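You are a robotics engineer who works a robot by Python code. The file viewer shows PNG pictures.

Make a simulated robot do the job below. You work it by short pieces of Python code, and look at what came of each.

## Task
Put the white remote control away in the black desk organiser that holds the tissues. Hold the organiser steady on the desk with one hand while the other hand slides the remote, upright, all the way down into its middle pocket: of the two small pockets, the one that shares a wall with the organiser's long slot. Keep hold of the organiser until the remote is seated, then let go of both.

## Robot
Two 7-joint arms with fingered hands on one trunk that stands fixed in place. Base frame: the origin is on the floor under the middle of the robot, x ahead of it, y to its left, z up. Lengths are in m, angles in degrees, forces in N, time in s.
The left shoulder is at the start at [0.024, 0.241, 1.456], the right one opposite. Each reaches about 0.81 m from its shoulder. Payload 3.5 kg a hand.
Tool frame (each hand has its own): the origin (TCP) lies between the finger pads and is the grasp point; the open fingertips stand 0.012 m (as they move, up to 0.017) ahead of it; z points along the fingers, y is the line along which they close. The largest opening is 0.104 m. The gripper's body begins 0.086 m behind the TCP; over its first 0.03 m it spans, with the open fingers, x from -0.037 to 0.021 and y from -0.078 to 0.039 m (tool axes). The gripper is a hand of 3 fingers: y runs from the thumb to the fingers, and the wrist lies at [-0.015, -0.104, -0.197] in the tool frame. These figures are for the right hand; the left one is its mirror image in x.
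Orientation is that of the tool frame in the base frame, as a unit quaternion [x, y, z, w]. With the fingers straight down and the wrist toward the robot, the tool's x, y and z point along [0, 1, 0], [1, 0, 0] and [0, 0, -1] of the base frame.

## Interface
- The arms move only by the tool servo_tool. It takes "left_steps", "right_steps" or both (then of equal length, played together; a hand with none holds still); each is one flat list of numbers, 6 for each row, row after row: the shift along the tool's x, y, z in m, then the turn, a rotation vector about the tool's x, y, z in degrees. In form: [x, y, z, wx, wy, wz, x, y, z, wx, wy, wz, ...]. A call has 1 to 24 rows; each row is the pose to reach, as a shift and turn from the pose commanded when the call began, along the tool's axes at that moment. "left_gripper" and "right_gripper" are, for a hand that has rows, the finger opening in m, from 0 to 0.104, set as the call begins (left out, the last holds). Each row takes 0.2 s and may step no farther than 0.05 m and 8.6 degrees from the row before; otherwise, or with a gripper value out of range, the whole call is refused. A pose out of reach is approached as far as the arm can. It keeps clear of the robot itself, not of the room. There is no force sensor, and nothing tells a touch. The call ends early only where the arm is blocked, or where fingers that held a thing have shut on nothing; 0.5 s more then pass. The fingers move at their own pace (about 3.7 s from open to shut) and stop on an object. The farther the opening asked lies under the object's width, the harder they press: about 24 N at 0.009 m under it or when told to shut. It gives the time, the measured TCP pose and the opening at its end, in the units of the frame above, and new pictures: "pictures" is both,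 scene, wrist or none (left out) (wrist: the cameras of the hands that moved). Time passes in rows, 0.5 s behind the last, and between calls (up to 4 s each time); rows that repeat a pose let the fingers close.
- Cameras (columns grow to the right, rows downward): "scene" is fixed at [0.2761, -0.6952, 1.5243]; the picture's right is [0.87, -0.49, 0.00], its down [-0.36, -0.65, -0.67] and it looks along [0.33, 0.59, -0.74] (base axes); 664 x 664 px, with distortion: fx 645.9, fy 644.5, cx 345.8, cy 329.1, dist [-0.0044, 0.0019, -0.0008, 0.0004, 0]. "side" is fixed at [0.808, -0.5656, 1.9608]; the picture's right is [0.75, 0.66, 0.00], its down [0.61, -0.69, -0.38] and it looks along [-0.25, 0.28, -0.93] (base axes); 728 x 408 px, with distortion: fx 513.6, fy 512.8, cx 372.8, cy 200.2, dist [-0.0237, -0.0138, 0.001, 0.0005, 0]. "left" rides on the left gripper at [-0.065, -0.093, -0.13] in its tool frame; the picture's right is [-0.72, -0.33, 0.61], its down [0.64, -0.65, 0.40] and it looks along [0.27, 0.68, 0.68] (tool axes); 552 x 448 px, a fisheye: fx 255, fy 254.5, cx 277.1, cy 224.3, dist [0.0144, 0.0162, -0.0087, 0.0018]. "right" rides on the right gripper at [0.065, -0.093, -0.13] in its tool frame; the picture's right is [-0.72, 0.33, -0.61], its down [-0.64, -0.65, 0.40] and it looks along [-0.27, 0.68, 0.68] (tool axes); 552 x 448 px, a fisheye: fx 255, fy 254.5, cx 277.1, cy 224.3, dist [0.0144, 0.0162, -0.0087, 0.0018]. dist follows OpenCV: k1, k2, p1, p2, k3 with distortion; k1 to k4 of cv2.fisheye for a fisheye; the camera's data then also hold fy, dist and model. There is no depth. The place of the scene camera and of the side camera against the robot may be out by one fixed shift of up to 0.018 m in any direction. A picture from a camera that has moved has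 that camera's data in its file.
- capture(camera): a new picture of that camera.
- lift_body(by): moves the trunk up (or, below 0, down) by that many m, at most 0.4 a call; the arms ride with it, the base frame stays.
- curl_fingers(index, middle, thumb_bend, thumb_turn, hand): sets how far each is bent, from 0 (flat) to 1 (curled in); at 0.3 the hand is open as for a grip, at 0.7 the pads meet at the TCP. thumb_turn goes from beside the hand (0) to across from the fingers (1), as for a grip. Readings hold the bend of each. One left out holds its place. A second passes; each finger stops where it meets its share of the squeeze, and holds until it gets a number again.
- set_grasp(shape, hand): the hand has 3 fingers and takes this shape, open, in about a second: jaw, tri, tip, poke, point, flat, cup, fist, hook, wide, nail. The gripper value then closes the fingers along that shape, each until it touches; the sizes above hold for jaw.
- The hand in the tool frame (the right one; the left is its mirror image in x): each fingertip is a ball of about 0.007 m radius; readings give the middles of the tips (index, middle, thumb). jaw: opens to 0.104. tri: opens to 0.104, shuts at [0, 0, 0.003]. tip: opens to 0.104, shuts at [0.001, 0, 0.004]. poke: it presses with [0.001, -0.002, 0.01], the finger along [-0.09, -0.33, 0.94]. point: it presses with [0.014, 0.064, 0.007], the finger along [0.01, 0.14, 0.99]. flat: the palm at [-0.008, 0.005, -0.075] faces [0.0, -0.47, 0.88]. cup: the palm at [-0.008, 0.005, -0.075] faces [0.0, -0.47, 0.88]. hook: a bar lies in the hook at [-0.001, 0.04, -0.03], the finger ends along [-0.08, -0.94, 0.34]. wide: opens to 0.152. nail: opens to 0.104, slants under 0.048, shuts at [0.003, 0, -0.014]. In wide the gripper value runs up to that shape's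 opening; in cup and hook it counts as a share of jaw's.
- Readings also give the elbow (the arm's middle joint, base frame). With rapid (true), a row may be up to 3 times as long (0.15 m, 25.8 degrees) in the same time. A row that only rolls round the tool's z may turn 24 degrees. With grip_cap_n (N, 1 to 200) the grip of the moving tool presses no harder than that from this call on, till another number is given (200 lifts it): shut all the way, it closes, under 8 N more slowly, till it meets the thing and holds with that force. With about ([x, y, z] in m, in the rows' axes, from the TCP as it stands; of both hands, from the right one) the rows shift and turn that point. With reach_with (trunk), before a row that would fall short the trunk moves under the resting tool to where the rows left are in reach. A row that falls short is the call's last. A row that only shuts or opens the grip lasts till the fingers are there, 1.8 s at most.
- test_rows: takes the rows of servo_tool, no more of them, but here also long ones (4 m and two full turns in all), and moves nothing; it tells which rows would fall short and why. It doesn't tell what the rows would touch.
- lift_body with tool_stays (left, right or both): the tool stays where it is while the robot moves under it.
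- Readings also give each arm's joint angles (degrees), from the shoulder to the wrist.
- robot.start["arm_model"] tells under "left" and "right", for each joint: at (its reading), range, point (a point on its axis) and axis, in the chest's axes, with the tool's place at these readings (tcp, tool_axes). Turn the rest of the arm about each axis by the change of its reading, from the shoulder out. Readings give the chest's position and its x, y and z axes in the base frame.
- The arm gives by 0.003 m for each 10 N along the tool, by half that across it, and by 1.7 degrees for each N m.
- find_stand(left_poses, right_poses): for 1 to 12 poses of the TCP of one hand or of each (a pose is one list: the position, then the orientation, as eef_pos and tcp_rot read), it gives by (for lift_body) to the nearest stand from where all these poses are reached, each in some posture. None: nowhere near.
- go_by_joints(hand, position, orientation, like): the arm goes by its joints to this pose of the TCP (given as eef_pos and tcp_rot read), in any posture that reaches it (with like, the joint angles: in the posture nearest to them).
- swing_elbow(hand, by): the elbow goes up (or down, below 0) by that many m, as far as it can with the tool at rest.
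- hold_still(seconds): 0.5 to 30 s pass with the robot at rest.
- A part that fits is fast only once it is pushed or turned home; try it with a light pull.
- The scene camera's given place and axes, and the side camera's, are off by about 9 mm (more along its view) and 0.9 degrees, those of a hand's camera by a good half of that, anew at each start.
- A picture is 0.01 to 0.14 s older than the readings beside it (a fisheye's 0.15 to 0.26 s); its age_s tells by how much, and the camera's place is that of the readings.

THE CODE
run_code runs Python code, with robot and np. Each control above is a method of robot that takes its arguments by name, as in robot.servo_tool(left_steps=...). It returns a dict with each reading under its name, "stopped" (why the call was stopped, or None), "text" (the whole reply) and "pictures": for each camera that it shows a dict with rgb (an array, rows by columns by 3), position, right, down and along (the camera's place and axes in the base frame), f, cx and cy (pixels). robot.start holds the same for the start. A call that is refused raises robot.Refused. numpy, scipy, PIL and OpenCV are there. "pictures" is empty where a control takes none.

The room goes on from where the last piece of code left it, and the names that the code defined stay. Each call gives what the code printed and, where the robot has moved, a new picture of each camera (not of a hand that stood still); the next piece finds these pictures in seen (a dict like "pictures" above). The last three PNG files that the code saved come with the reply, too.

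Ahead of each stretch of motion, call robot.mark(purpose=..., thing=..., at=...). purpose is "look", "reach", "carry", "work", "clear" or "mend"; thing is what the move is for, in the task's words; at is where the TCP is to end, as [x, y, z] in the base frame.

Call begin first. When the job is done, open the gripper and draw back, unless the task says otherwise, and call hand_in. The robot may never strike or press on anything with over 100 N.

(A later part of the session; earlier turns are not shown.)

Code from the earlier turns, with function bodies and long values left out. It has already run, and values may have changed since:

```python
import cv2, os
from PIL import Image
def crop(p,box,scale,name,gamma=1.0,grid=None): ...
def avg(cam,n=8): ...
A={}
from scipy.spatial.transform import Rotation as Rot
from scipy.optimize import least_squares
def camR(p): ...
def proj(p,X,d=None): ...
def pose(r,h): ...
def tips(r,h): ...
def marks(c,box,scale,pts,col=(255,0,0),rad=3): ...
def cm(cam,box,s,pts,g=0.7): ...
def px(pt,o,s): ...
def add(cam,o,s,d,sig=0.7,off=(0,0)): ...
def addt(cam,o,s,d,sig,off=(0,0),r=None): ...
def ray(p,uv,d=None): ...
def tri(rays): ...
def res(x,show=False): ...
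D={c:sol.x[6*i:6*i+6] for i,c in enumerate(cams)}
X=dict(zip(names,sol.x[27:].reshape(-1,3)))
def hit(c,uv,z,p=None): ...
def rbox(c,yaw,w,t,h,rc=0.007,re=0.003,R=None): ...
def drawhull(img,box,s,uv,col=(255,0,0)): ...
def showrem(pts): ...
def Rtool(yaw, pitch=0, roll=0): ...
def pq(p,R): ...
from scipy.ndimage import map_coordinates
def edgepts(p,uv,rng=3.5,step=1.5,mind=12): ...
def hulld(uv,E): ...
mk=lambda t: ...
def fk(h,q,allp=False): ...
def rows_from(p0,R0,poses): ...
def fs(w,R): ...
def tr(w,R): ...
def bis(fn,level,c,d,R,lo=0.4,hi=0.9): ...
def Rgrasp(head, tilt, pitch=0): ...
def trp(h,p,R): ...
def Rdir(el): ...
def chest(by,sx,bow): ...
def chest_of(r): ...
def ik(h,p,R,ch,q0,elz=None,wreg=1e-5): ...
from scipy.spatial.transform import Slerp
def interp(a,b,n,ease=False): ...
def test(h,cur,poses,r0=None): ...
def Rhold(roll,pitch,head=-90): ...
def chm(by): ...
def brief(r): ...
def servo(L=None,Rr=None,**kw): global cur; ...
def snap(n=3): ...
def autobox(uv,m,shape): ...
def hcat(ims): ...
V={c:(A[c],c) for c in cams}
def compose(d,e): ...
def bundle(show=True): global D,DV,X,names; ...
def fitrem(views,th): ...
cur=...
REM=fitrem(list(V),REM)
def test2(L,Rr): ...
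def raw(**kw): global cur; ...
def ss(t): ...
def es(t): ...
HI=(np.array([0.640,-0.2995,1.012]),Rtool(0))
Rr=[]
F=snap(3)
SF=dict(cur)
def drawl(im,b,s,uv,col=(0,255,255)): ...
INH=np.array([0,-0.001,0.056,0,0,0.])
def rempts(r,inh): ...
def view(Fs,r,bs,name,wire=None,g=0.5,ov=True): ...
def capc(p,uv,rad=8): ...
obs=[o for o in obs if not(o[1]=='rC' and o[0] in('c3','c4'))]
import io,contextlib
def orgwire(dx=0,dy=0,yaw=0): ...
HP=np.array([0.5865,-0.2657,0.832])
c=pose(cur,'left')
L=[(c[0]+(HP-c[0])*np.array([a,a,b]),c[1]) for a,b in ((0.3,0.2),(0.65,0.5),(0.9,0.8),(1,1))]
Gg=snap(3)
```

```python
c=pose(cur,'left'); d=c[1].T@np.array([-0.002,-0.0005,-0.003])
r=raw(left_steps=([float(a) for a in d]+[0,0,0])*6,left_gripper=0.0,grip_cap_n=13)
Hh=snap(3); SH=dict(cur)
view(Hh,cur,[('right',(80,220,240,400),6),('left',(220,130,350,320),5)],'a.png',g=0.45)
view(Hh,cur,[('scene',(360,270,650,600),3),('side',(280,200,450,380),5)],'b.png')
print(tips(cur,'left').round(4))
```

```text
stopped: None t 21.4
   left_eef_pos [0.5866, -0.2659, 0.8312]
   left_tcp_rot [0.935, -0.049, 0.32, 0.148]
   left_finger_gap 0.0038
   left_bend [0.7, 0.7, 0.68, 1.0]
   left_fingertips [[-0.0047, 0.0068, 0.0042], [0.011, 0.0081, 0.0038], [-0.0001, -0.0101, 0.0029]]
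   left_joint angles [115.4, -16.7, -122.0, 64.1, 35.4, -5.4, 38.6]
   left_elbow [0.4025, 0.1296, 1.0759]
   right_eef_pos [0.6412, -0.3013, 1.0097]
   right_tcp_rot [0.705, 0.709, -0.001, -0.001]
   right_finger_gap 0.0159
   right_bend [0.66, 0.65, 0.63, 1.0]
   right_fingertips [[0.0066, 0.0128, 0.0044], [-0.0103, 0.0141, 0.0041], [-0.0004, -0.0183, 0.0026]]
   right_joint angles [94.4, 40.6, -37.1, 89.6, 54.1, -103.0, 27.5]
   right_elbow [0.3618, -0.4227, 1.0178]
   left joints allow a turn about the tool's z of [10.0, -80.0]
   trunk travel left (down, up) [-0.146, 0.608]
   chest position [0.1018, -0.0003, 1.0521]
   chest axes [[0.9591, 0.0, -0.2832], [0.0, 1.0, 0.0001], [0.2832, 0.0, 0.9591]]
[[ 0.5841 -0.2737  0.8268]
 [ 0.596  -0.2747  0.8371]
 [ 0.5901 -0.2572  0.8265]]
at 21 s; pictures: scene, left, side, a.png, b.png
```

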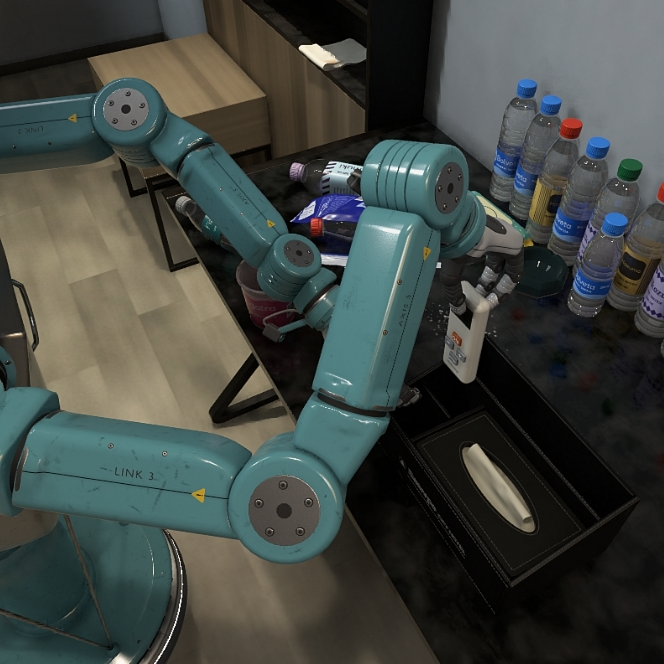

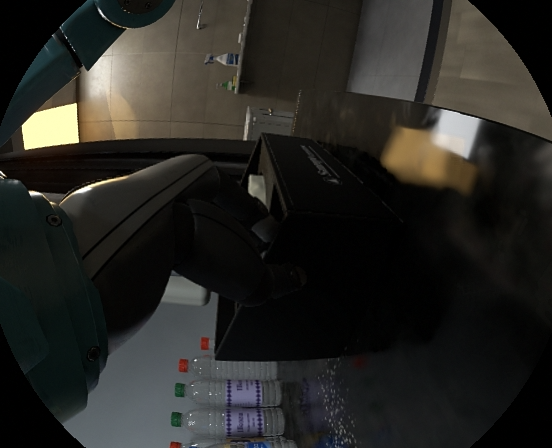

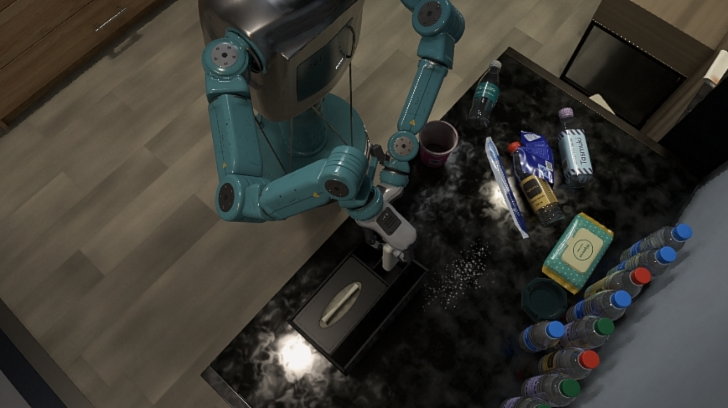

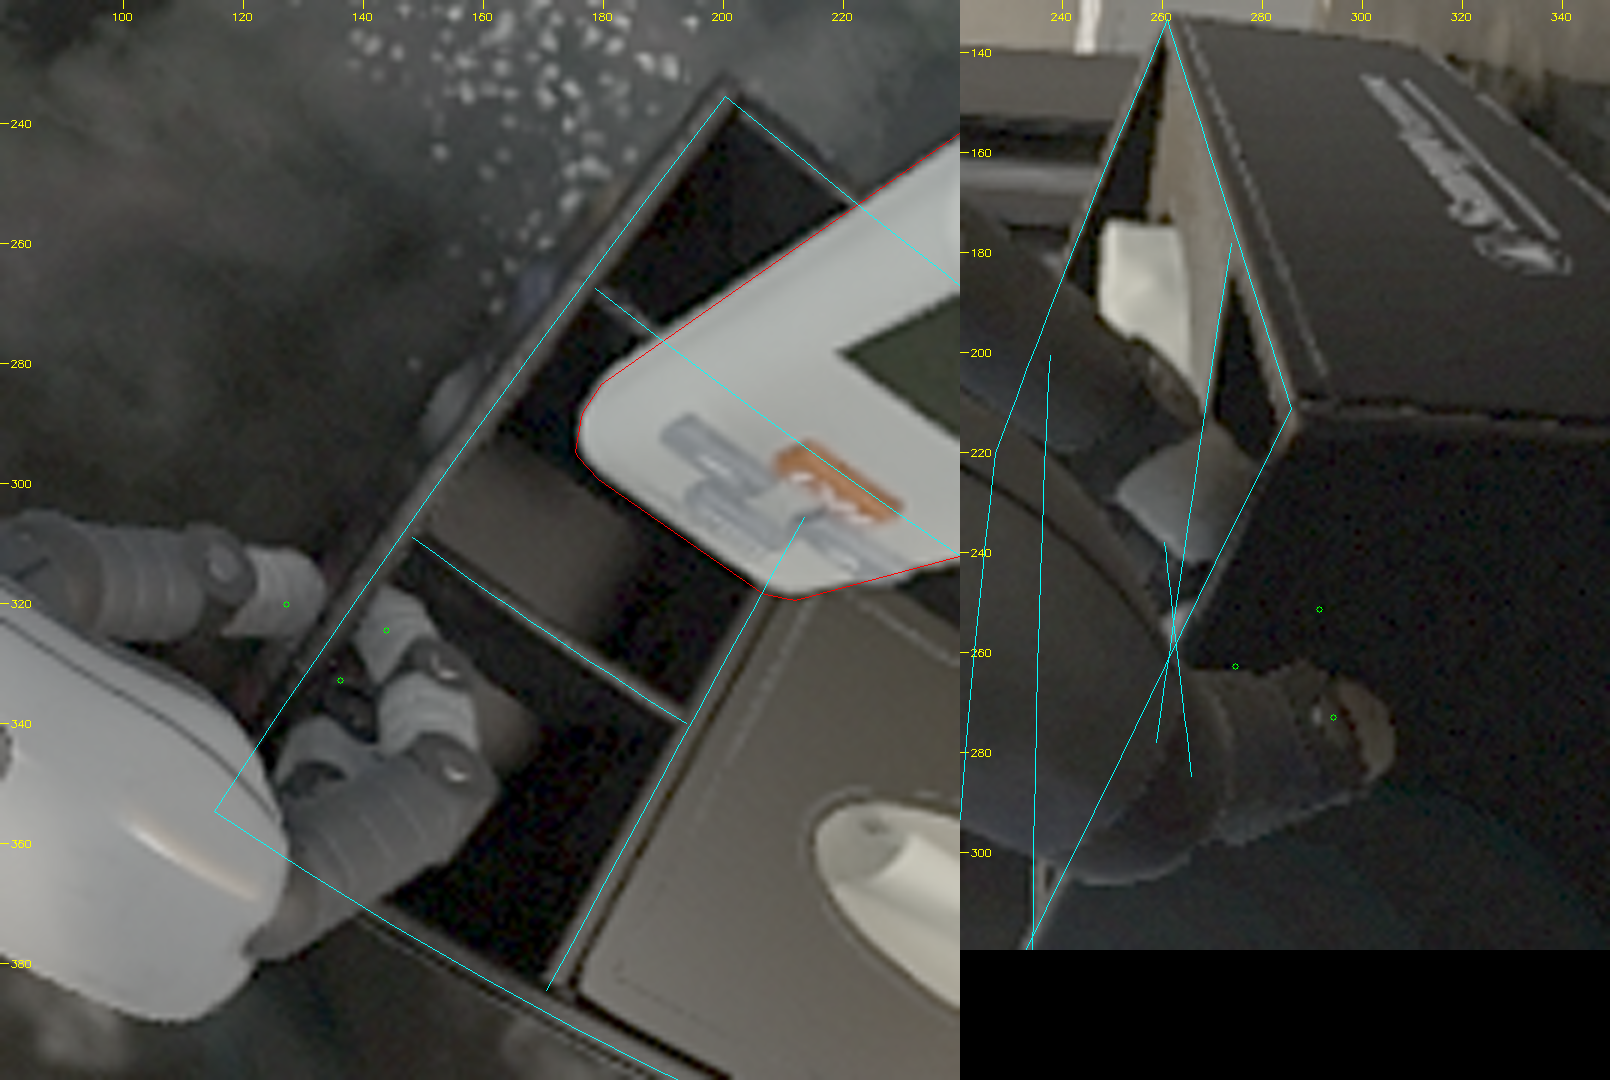

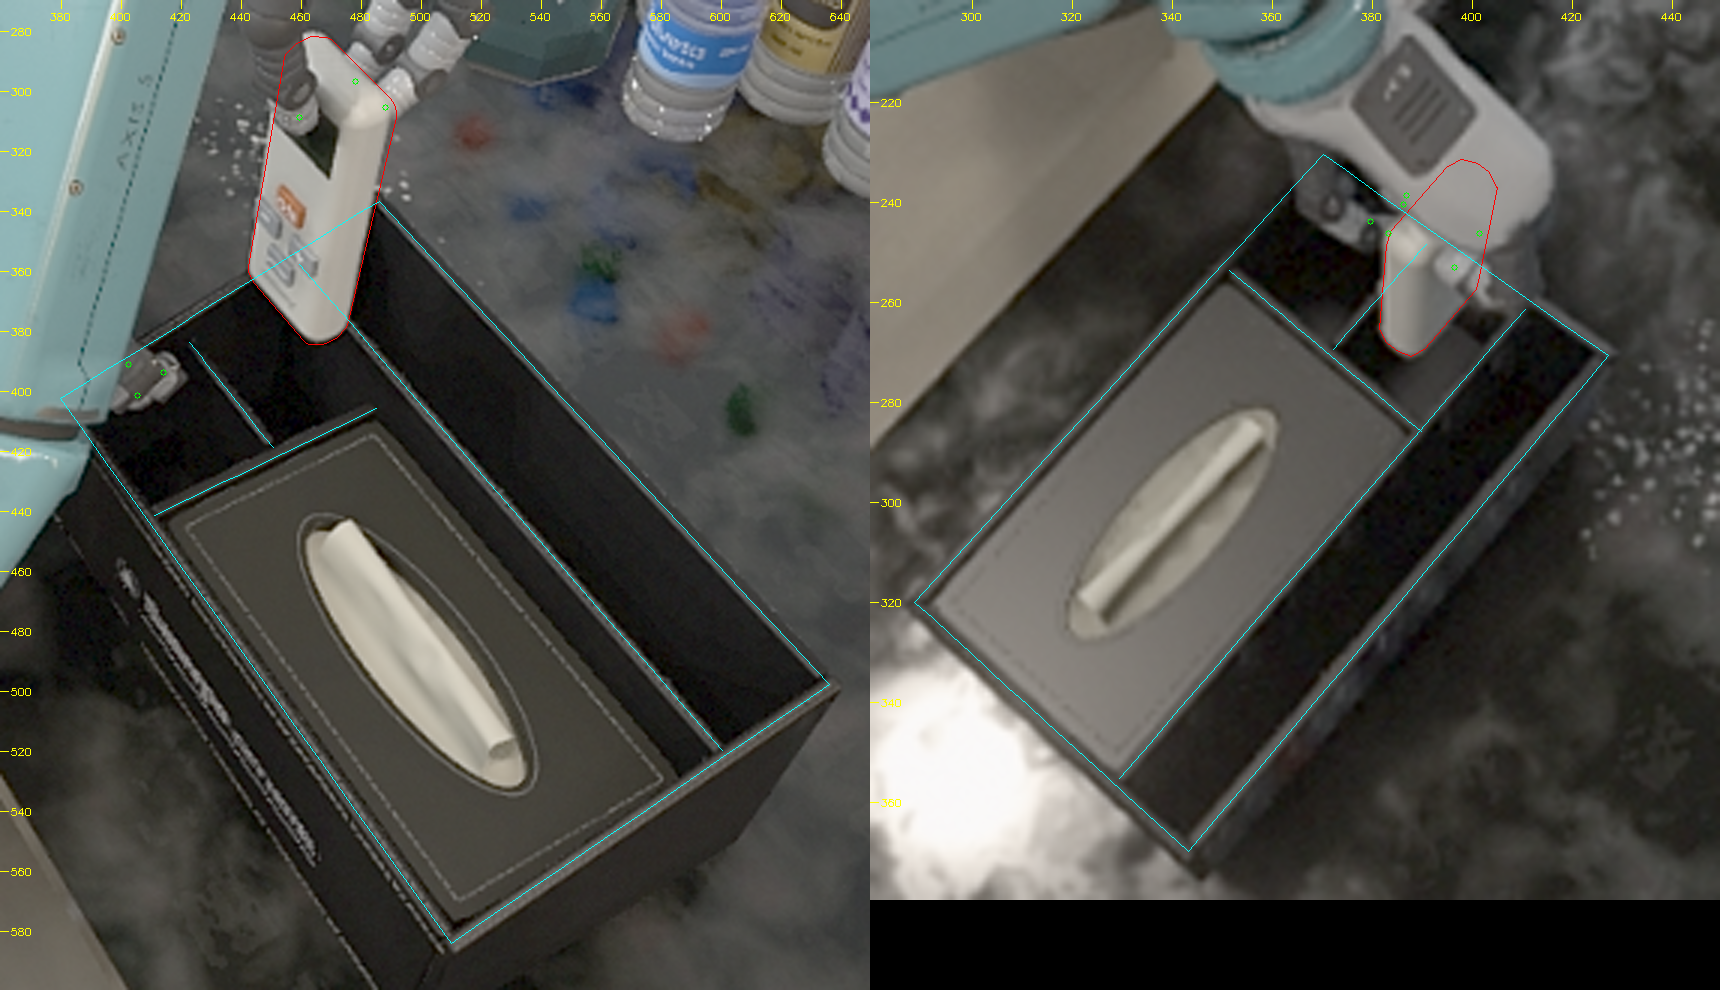

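```python
def hitax(p,c,uv,ax,val):
    t,v=ray(p,uv,D[c]); return t+v*(val-t[ax])/v[ax]
for q in ((512,439),(575,483)): print('floor (right cam)',hitax(Hh['right'],'right',px(q,(80,220),6),0,0.6665).round(4))
for q in ((143,380),(195,353),(308,300)): print('floor (scene)',hitax(A['scene'],'scene',px(q,(360,320),3.5),1,-0.269).round(4))
for q in ((595,155),(722,262)): print('floor (side)',hitax(A['side'],'side',px(q,(275,220),6),1,-0.269).round(4))
REM=fitrem(['scene','side','left','right','rB','lB','rC','lC'],REM); print('desk from remote',REM[2]-REM[6]/2)
def fitinh(Fs,r,inh,use=('right','scene','side','left')):
    for it in range(2):
        E={c:edgepts(Fs[c],proj(Fs[c],rempts(r,inh),D[c]),rng=2.5,mind=25) for c in use}
        f=lambda t:np.concatenate([hulld(proj(Fs[c],rempts(r,t),D[c]),E[c]) for c in use if len(E[c])]+[(t-INH)/np.array([.01]*3+[.2]*3)])
        s=least_squares(f,inh,loss='soft_l1',f_scale=0.3,x_scale=[.001]*3+[.01]*3); inh=s.x
    t,R=pose(r,'right'); Rr_=R@Rot.from_rotvec(inh[3:]).as_matrix(); cc=t+R@inh[:3]
    print('in hand',inh[:3].round(4),np.degrees(inh[3:]).round(2),'res',np.abs(s.fun).mean().round(2),'bottom',(cc+Rr_[:,2]*REM[6]/2).round(4),'top',(cc-Rr_[:,2]*REM[6]/2).round(4),'width axis',Rr_[:,0].round(3))
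    return inh
INH=fitinh(Hh,cur,INH)
c=pose(cur,'right'); print(test('right',c,interp(c,(c[0]-[0,0,0.135],c[1]),10)))
```

```text
floor (right cam) [ 0.6665 -0.2833  0.7563]
floor (right cam) [ 0.6665 -0.3025  0.7582]
floor (scene) [ 0.5846 -0.269   0.7576]
floor (scene) [ 0.6091 -0.269   0.7595]
floor (scene) [ 0.664  -0.269   0.7595]
floor (side) [ 0.563  -0.269   0.7599]
floor (side) [ 0.63  -0.269  0.757]
[ 0.5294 -0.0755  0.8201 -7.9499  0.0512  0.0219  0.1374  0.0083  0.0089] 0.3122924656848286
desk from remote 0.7513542449958018
in hand [ 0.0004 -0.0021  0.0533] [-1.46  0.09 -0.09] res 0.32 bottom [ 0.6405 -0.3008  0.8877] top [ 0.6374 -0.301   1.0251] width axis [-0.007  1.     0.002]
every row is in reach
at 21 s; pictures: scene, side
```

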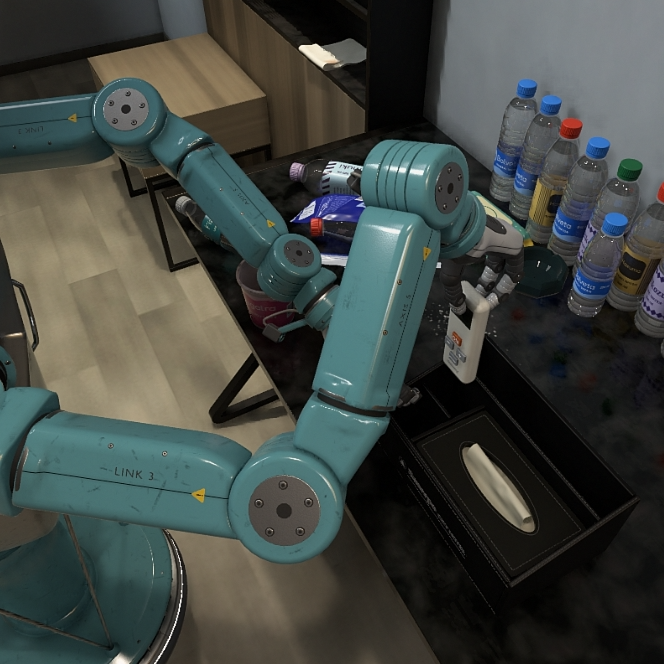

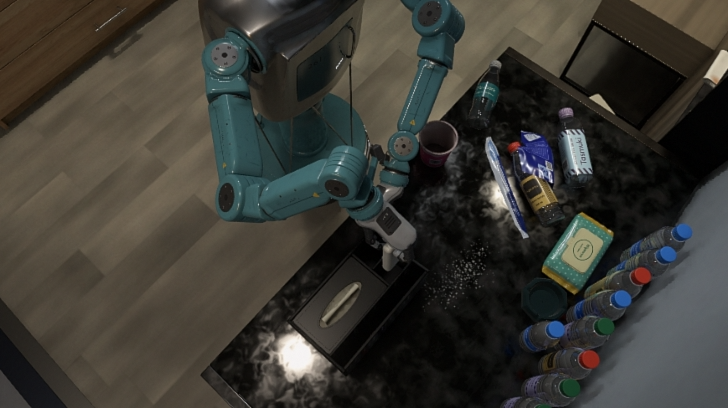

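```python
c=pose(cur,'right'); Rn=Rot.from_euler('y',1.3,degrees=True).as_matrix()@c[1]
ds=[0.006,0.015,0.027,0.04,0.054,0.068,0.082,0.095,0.106,0.115,0.122,0.126,0.129]
sl=Slerp([0,1],Rot.from_matrix([c[1],Rn]))
Rr=[(c[0]+np.array([0.0028*min(1,(i+1)/2),0,-d]),sl(min(1,(i+1)/2)).as_matrix()) for i,d in enumerate(ds)]
robot.mark(purpose='carry',thing='white remote control',at=[0.644,-0.3013,0.879])
r=servo(None,Rr)
I=snap(3); SI=dict(cur)
INH=fitinh(I,cur,INH)
view(I,cur,[('right',(110,190,350,400),4),('left',(160,200,320,370),5)],'a.png',g=0.45)
view(I,cur,[('scene',(390,320,510,450),6),('side',(350,210,450,310),8)],'b.png')
```

```text
stopped: None t 24.2
   left_eef_pos [0.5865, -0.2659, 0.8313]
   left_tcp_rot [0.935, -0.049, 0.32, 0.148]
   left_finger_gap 0.0038
   left_bend [0.7, 0.7, 0.68, 1.0]
   left_fingertips [[-0.0047, 0.0068, 0.0042], [0.011, 0.0081, 0.0038], [-0.0001, -0.0101, 0.0029]]
   left_joint angles [115.4, -16.8, -122.0, 64.1, 35.5, -5.3, 38.6]
   left_elbow [0.4025, 0.1296, 1.0759]
   right_eef_pos [0.6443, -0.2994, 0.882]
   right_tcp_rot [0.705, 0.709, -0.007, -0.008]
   right_finger_gap 0.0158
   right_bend [0.66, 0.65, 0.63, 1.0]
   right_fingertips [[0.0066, 0.0128, 0.0044], [-0.0101, 0.0141, 0.004], [0.0, -0.0168, 0.0035]]
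   right_joint angles [76.1, 44.3, -37.8, 95.9, 49.1, -89.6, 30.3]
   right_elbow [0.3272, -0.4405, 0.9513]
   right joints allow a turn about the tool's z of [120.0, -90.0]
   trunk travel left (down, up) [-0.146, 0.608]
   chest position [0.1017, -0.0003, 1.0521]
   chest axes [[0.9591, 0.0, -0.283], [0.0, 1.0, 0.0], [0.283, 0.0, 0.9591]]
in hand [ 0.0007 -0.0008  0.0548] [-0.78  1.09 -0.24] res 0.45 bottom [ 0.6418 -0.2973  0.7585] top [ 0.6429 -0.3001  0.8959] width axis [-0.01  1.    0.02]
at 24 s; pictures: scene, right, side, a.png, b.png
```

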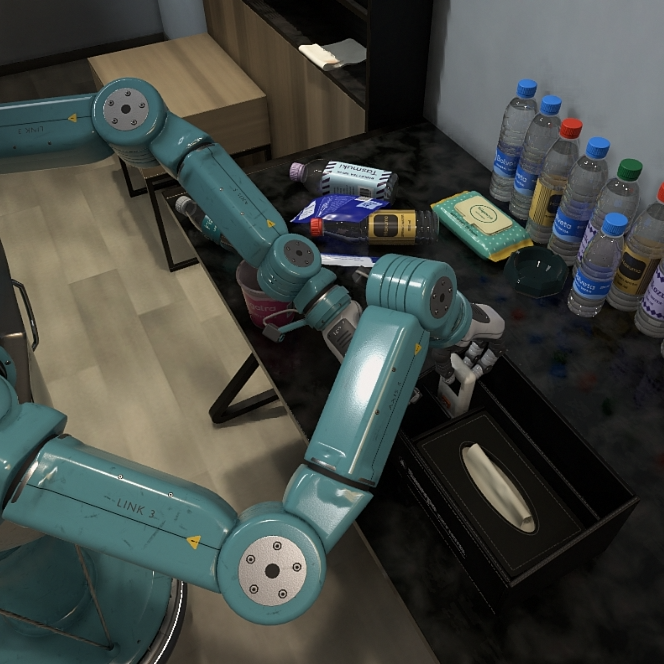

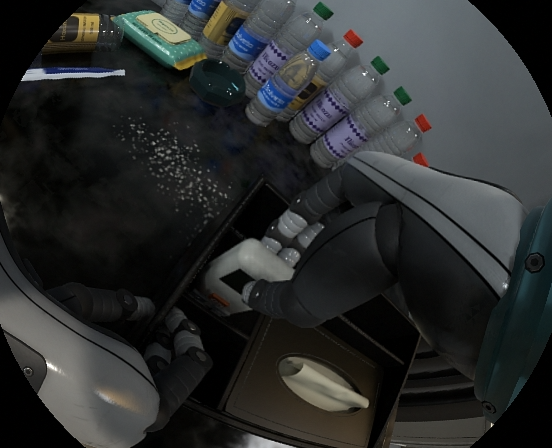

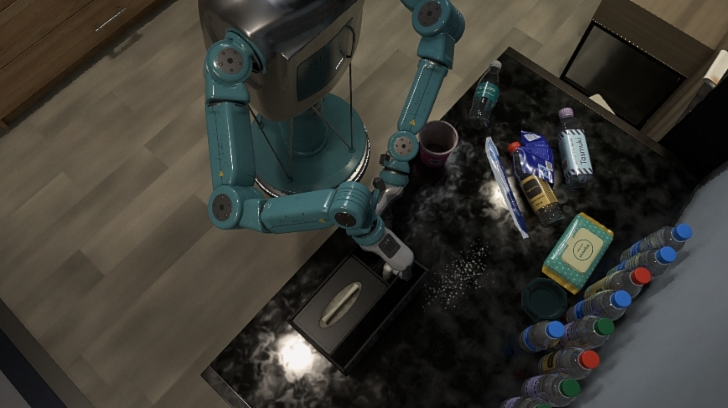

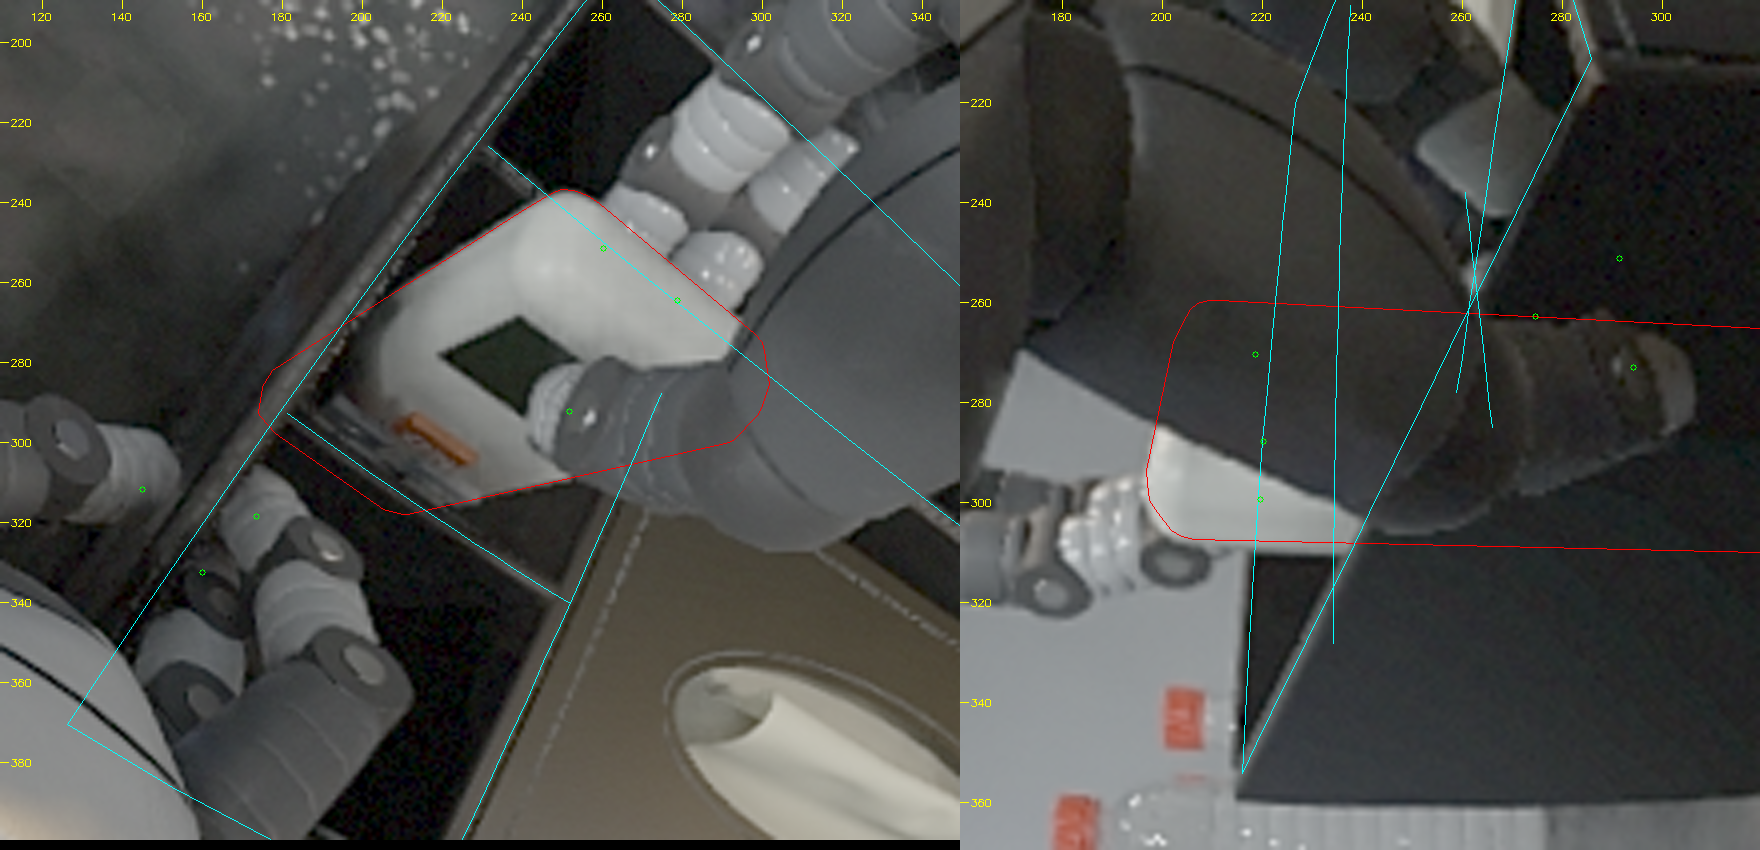

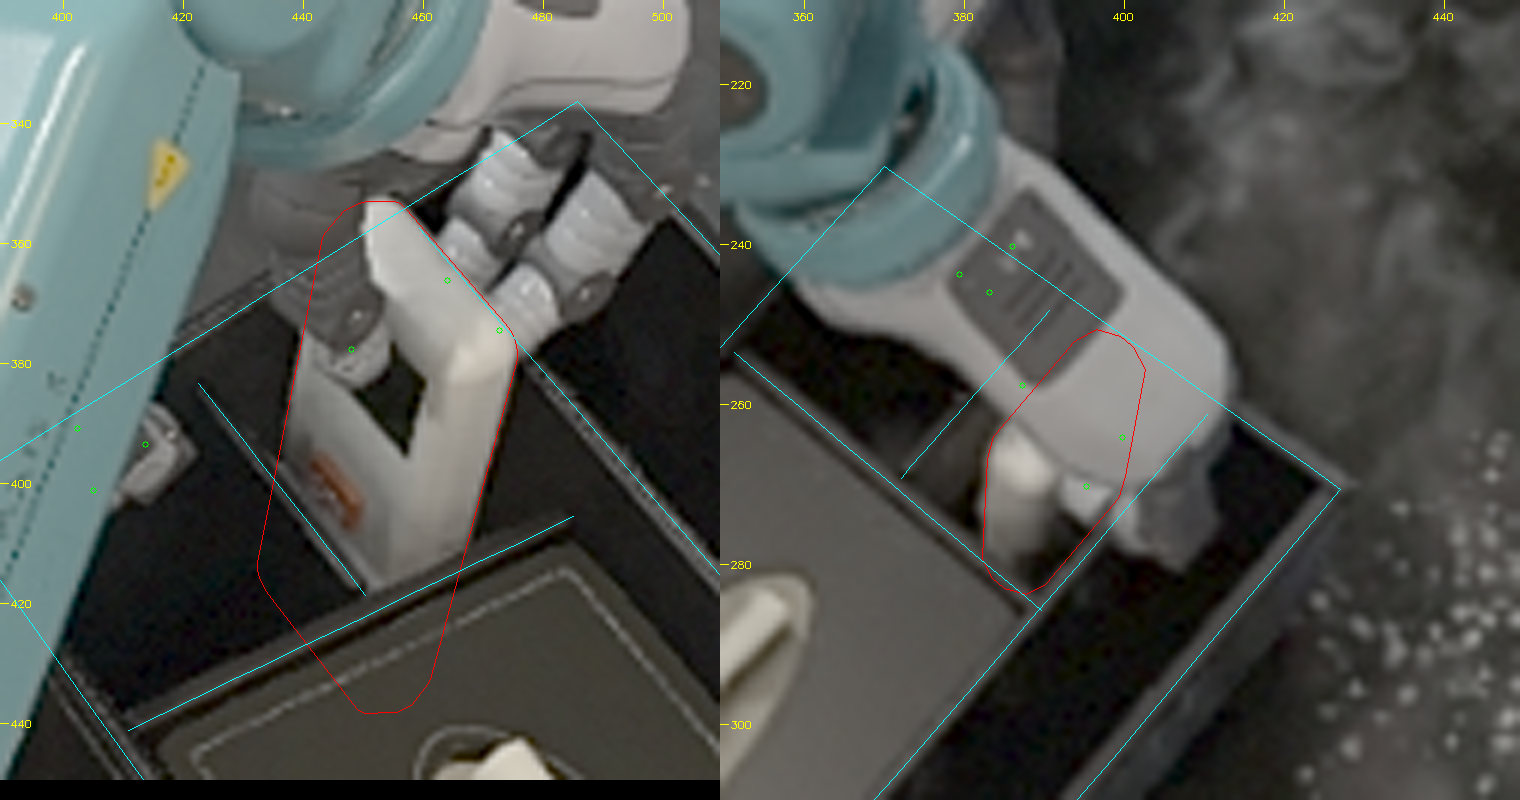

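```python
robot.mark(purpose='work',thing='white remote control',at=[0.644,-0.300,0.878])
c=pose(cur,'right'); rows=[]
for d in (0.002,0.004): rows+=[float(a) for a in c[1].T@np.array([0,0,-d])]+[0,0,0]
r=raw(right_steps=rows)
J=snap(4); SJ=dict(cur)
def shift(a,b,box):
    x0,y0,x1,y1=box; ga=np.asarray(a['rgb'],float).mean(2); gb=np.asarray(b['rgb'],float).mean(2)
    yy,xx=np.mgrid[y0:y1,x0:x1]
    f=lambda t:(map_coordinates(gb,[yy+t[1],xx+t[0]],order=3)*t[2]-ga[y0:y1,x0:x1]).ravel()
    return least_squares(f,[0.1,0.1,1]).x[:2].round(2)
print('scene remote',shift(I['scene'],J['scene'],(451,386,463,399)),shift(I['scene'],J['scene'],(441,394,452,406)),'scene hand',shift(I['scene'],J['scene'],(472,303,506,338)))
print('left remote top',shift(I['left'],J['left'],(192,286,203,294)),'left: finger',shift(I['left'],J['left'],(170,310,187,326)))
print('right cam remote',shift(I['right'],J['right'],(215,265,240,288)),'tissue',shift(I['right'],J['right'],(275,350,330,400)))
Image.fromarray(hcat([crop(K['left'],(160,270,250,340),9,'/tmp/t.jpg',0.6,10) for K in (I,J)])).save('a.png')
Image.fromarray(hcat([crop(K['right'],(185,215,315,330),6,'/tmp/t.jpg',0.6,10) for K in (I,J)])).save('b.png')
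```

```text
stopped: None t 24.8
   left_eef_pos [0.5865, -0.2658, 0.8313]
   left_tcp_rot [0.934, -0.049, 0.321, 0.148]
   left_finger_gap 0.0038
   left_bend [0.7, 0.7, 0.68, 1.0]
   left_fingertips [[-0.0047, 0.0068, 0.0042], [0.011, 0.0081, 0.0038], [-0.0001, -0.0101, 0.0029]]
   left_joint angles [115.3, -16.8, -122.1, 63.9, 35.5, -5.3, 38.6]
   left_elbow [0.401, 0.1307, 1.0726]
   right_eef_pos [0.6445, -0.299, 0.8815]
   right_tcp_rot [0.705, 0.709, -0.005, -0.007]
   right_finger_gap 0.0158
   right_bend [0.66, 0.65, 0.62, 1.0]
   right_fingertips [[0.0066, 0.0128, 0.0044], [-0.0101, 0.0141, 0.004], [0.0, -0.0168, 0.0035]]
   right_joint angles [75.9, 44.3, -37.8, 96.0, 49.0, -89.4, 30.3]
   right_elbow [0.3302, -0.4395, 0.9521]
   right joints allow a turn about the tool's z of [120.0, -90.0]
   trunk travel left (down, up) [-0.146, 0.608]
   chest position [0.1013, -0.0001, 1.0522]
   chest axes [[0.9592, -0.0001, -0.2826], [0.0, 1.0, -0.0002], [0.2826, 0.0002, 0.9592]]
scene remote [-0.21 -0.17] [-0.04 -0.1 ] scene hand [-0.28  0.34]
left remote top [1.58 0.8 ] left: finger [1.68 0.46]
right cam remote [-0.01 -0.34] tissue [2.41 0.95]
at 25 s; pictures: scene, side, a.png, b.png
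```

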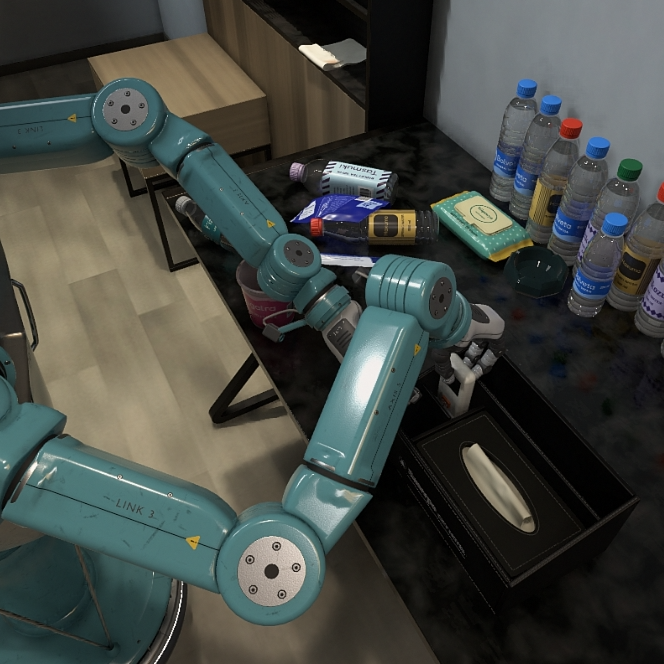

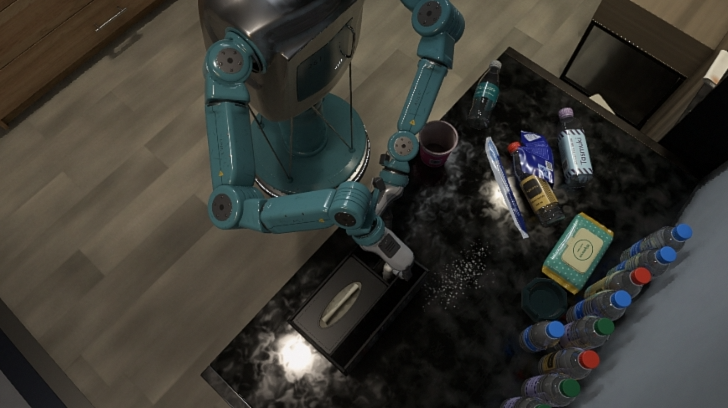

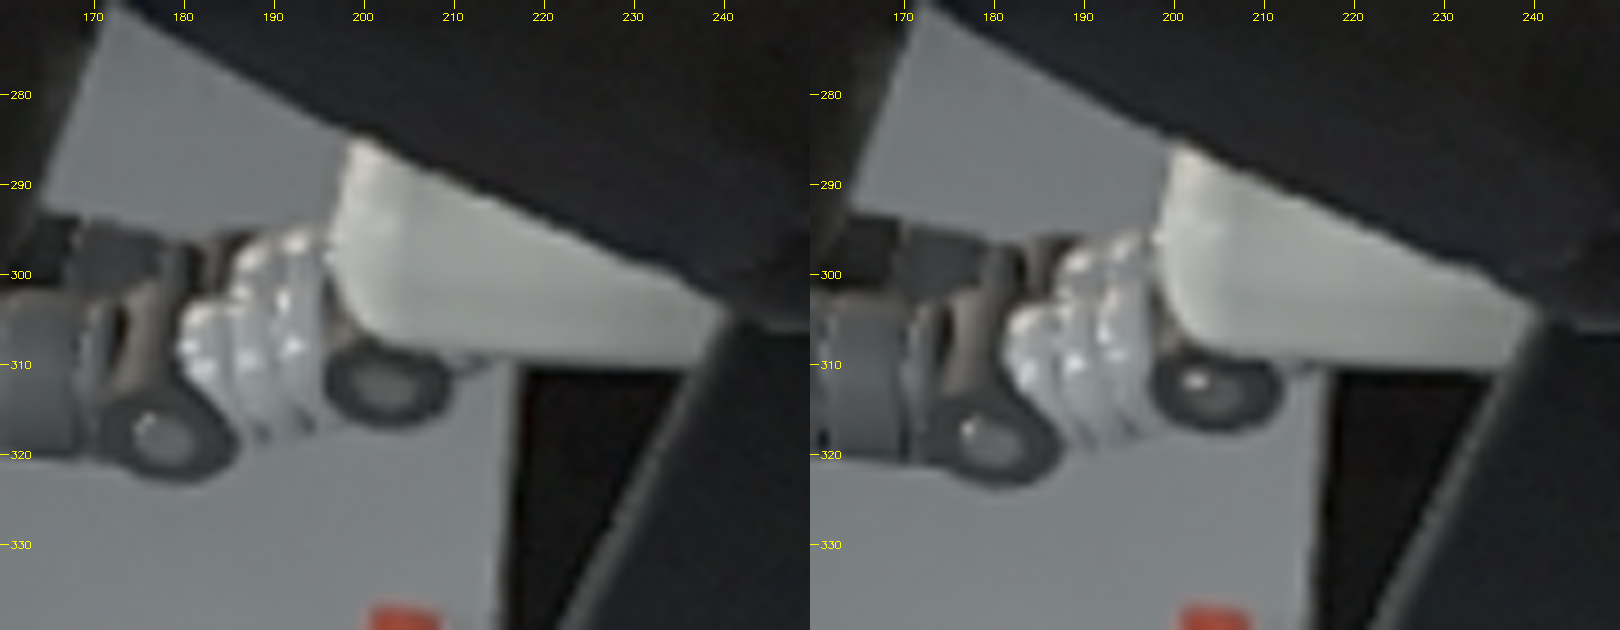

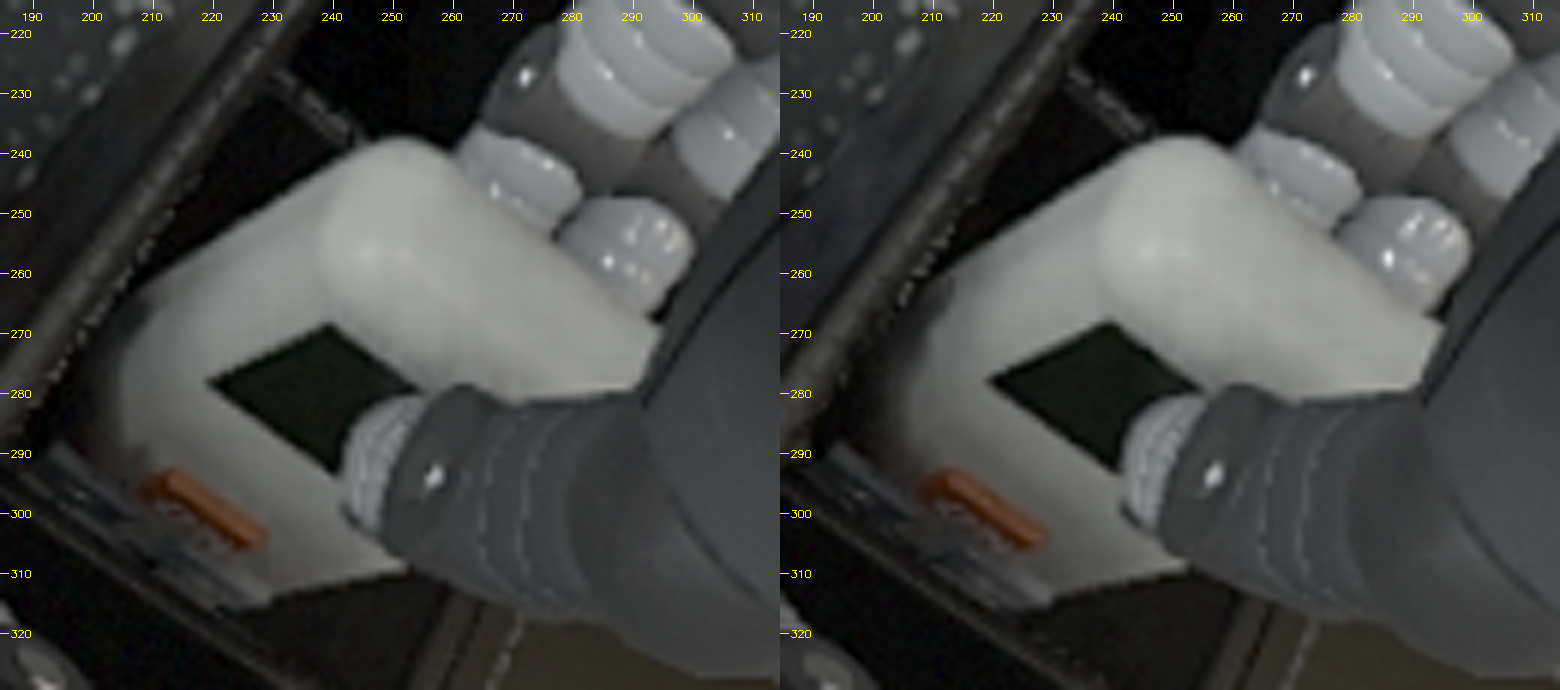

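```python
robot.mark(purpose='clear',thing='white remote control',at=[0.644,-0.300,0.882])
c=pose(cur,'right'); rows=[]
for d in (0.002,0.003,0.003,0.003): rows+=[float(a) for a in c[1].T@np.array([0,0,d])]+[0,0,0]
r=raw(right_steps=rows,right_gripper=0.04)
K=snap(3); SK=dict(cur)
print('left remote top',shift(J['left'],K['left'],(194,286,205,294)))
Image.fromarray(hcat([crop(K['left'],(160,260,260,350),7,'/tmp/t.jpg',0.6,10),crop(K['right'],(185,205,315,340),5,'/tmp/t.jpg',0.6,10),crop(K['scene'],(400,330,510,440),6,'/tmp/t.jpg',0.6,10)])).save('a.png')
print(tips(cur,'right').round(4))
```

```text
stopped: None t 26.1
   left_eef_pos [0.5866, -0.2659, 0.8313]
   left_tcp_rot [0.935, -0.049, 0.32, 0.148]
   left_finger_gap 0.0038
   left_bend [0.7, 0.7, 0.68, 1.0]
   left_fingertips [[-0.0047, 0.0068, 0.0042], [0.011, 0.0081, 0.0038], [-0.0001, -0.0101, 0.0029]]
   left_joint angles [115.4, -16.8, -122.0, 64.1, 35.5, -5.3, 38.6]
   left_elbow [0.4019, 0.1307, 1.0779]
   right_eef_pos [0.6437, -0.2997, 0.8804]
   right_tcp_rot [0.704, 0.71, -0.007, -0.009]
   right_finger_gap 0.0381
   right_bend [0.55, 0.55, 0.56, 1.0]
   right_fingertips [[0.0063, 0.026, 0.0043], [-0.0112, 0.0276, 0.0045], [-0.0003, -0.0281, 0.0032]]
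   right_joint angles [75.9, 44.4, -37.8, 96.2, 49.0, -89.7, 30.5]
   right_elbow [0.3302, -0.4395, 0.9521]
   right joints allow a turn about the tool's z of [120.0, -100.0]
   trunk travel left (down, up) [-0.146, 0.608]
   chest position [0.1018, -0.0003, 1.052]
   chest axes [[0.9591, 0.0, -0.2832], [0.0, 1.0, 0.0], [0.2832, 0.0, 0.9591]]
left remote top [0.39 0.2 ]
[[ 0.6695 -0.2932  0.8755]
 [ 0.6713 -0.3107  0.8752]
 [ 0.6155 -0.3002  0.8778]]
at 26 s; pictures: scene, right, side
```

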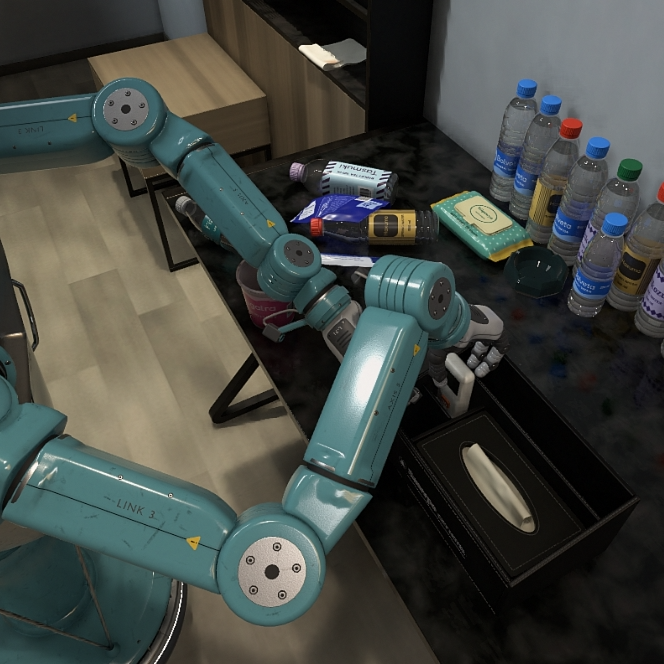

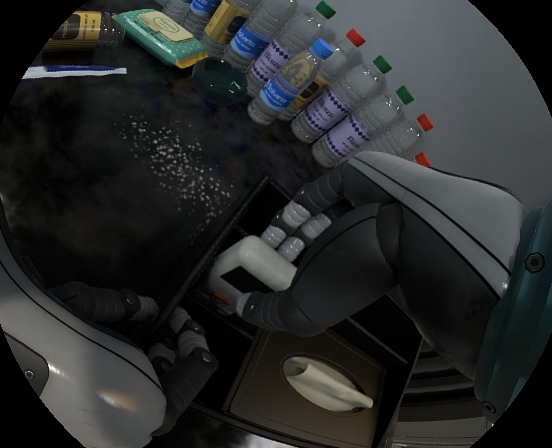

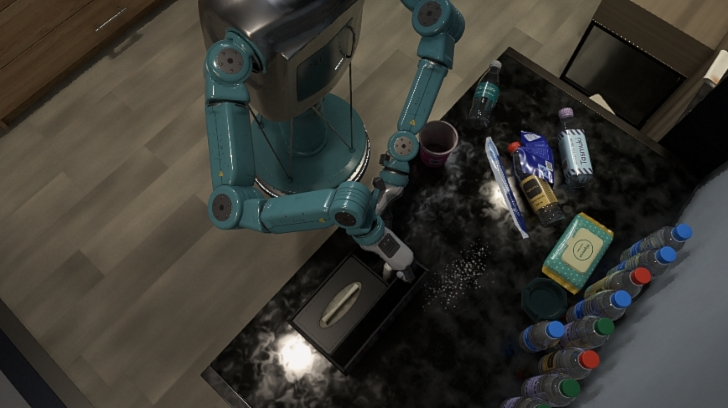

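```python
cR=pose(cur,'right'); cL=pose(cur,'left'); n=17
ER=np.array([0.57,-0.40,1.03]); EL=np.array([0.52,-0.11,0.98])
Rr=[];L=[]
for i in range(1,n+1):
    u=es((i-4)/13); w=es(i/12); Rr.append((cR[0]+(ER-cR[0])*np.array([u,u,w]),cR[1]))
    u=es((i-8)/9); w=es((i-5)/10); L.append((cL[0]+(EL-cL[0])*np.array([u,u,w]),cL[1]))
print([ (a[0].round(3).tolist(),b[0].round(3).tolist()) for a,b in zip(L,Rr)][3:11])
t=test2(L,Rr); print(t)
if t==['every row is in reach']:
    robot.mark(purpose='clear',thing='black desk organiser',at=EL.tolist())
    r=servo(L,Rr,left_gripper=0.034)
    M=snap(3)
    Image.fromarray(hcat([crop(M['scene'],(360,300,560,500),4,'/tmp/t.jpg',0.5,20),crop(M['side'],(340,210,450,320),7,'/tmp/t.jpg',0.5,20)])).save('a.png')
    ims=[]
    ref=rbox([0.642,-0.300,0.757+REM[6]/2],90,*REM[4:9])
    for c in ('right','left'):
        uv=proj(M[c],ref,D[c]); b=autobox(uv,40,M[c]['rgb'].shape); im=crop(M[c],b,5,'/tmp/t.jpg',0.5,20); drawhull(im,b,5,uv)
        for sg in orgwire(): drawl(im,b,5,proj(M[c],sg,D[c]))
        ims.append(im)
    Image.fromarray(hcat(ims)).save('b.png')
```

```text
[([0.587, -0.266, 0.831], [0.644, -0.3, 0.924]), ([0.587, -0.266, 0.831], [0.641, -0.304, 0.939]), ([0.587, -0.266, 0.84], [0.636, -0.31, 0.955]), ([0.587, -0.266, 0.852], [0.631, -0.317, 0.971]), ([0.587, -0.266, 0.868], [0.625, -0.326, 0.987]), ([0.582, -0.256, 0.886], [0.618, -0.335, 1.001]), ([0.576, -0.24, 0.906], [0.611, -0.345, 1.013]), ([0.567, -0.221, 0.925], [0.603, -0.355, 1.023])]
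['every row is in reach']
stopped: None t 29.8
   left_eef_pos [0.5171, -0.1108, 0.98]
   left_tcp_rot [0.934, -0.05, 0.321, 0.148]
   left_finger_gap 0.0325
   left_bend [0.57, 0.57, 0.57, 1.0]
   left_fingertips [[-0.0066, 0.024, 0.0042], [0.0112, 0.0242, 0.0044], [0.0, -0.0258, 0.0028]]
   left_joint angles [131.6, 20.6, -104.1, 112.1, 60.9, -23.2, 12.7]
   left_elbow [0.3901, 0.32, 1.1621]
   right_eef_pos [0.5706, -0.3992, 1.0307]
   right_tcp_rot [0.705, 0.709, -0.006, -0.008]
   right_finger_gap 0.0385
   right_bend [0.55, 0.55, 0.56, 1.0]
   right_fingertips [[0.006, 0.0272, 0.0041], [-0.0112, 0.0276, 0.0045], [-0.0003, -0.0281, 0.0032]]
   right_joint angles [95.3, 61.0, -36.2, 95.8, 70.2, -101.9, 22.3]
   right_elbow [0.2835, -0.4952, 1.0372]
   left joints allow a turn about the tool's z of [0.0, -100.0]
   right joints allow a turn about the tool's z of [120.0, -80.0]
   trunk travel left (down, up) [-0.146, 0.608]
   chest position [0.1029, -0.0002, 1.0513]
   chest axes [[0.9588, 0.0, -0.284], [0.0, 1.0, -0.0001], [0.284, 0.0001, 0.9588]]
at 30 s; pictures: scene, right, left, side, a.png, b.png
```

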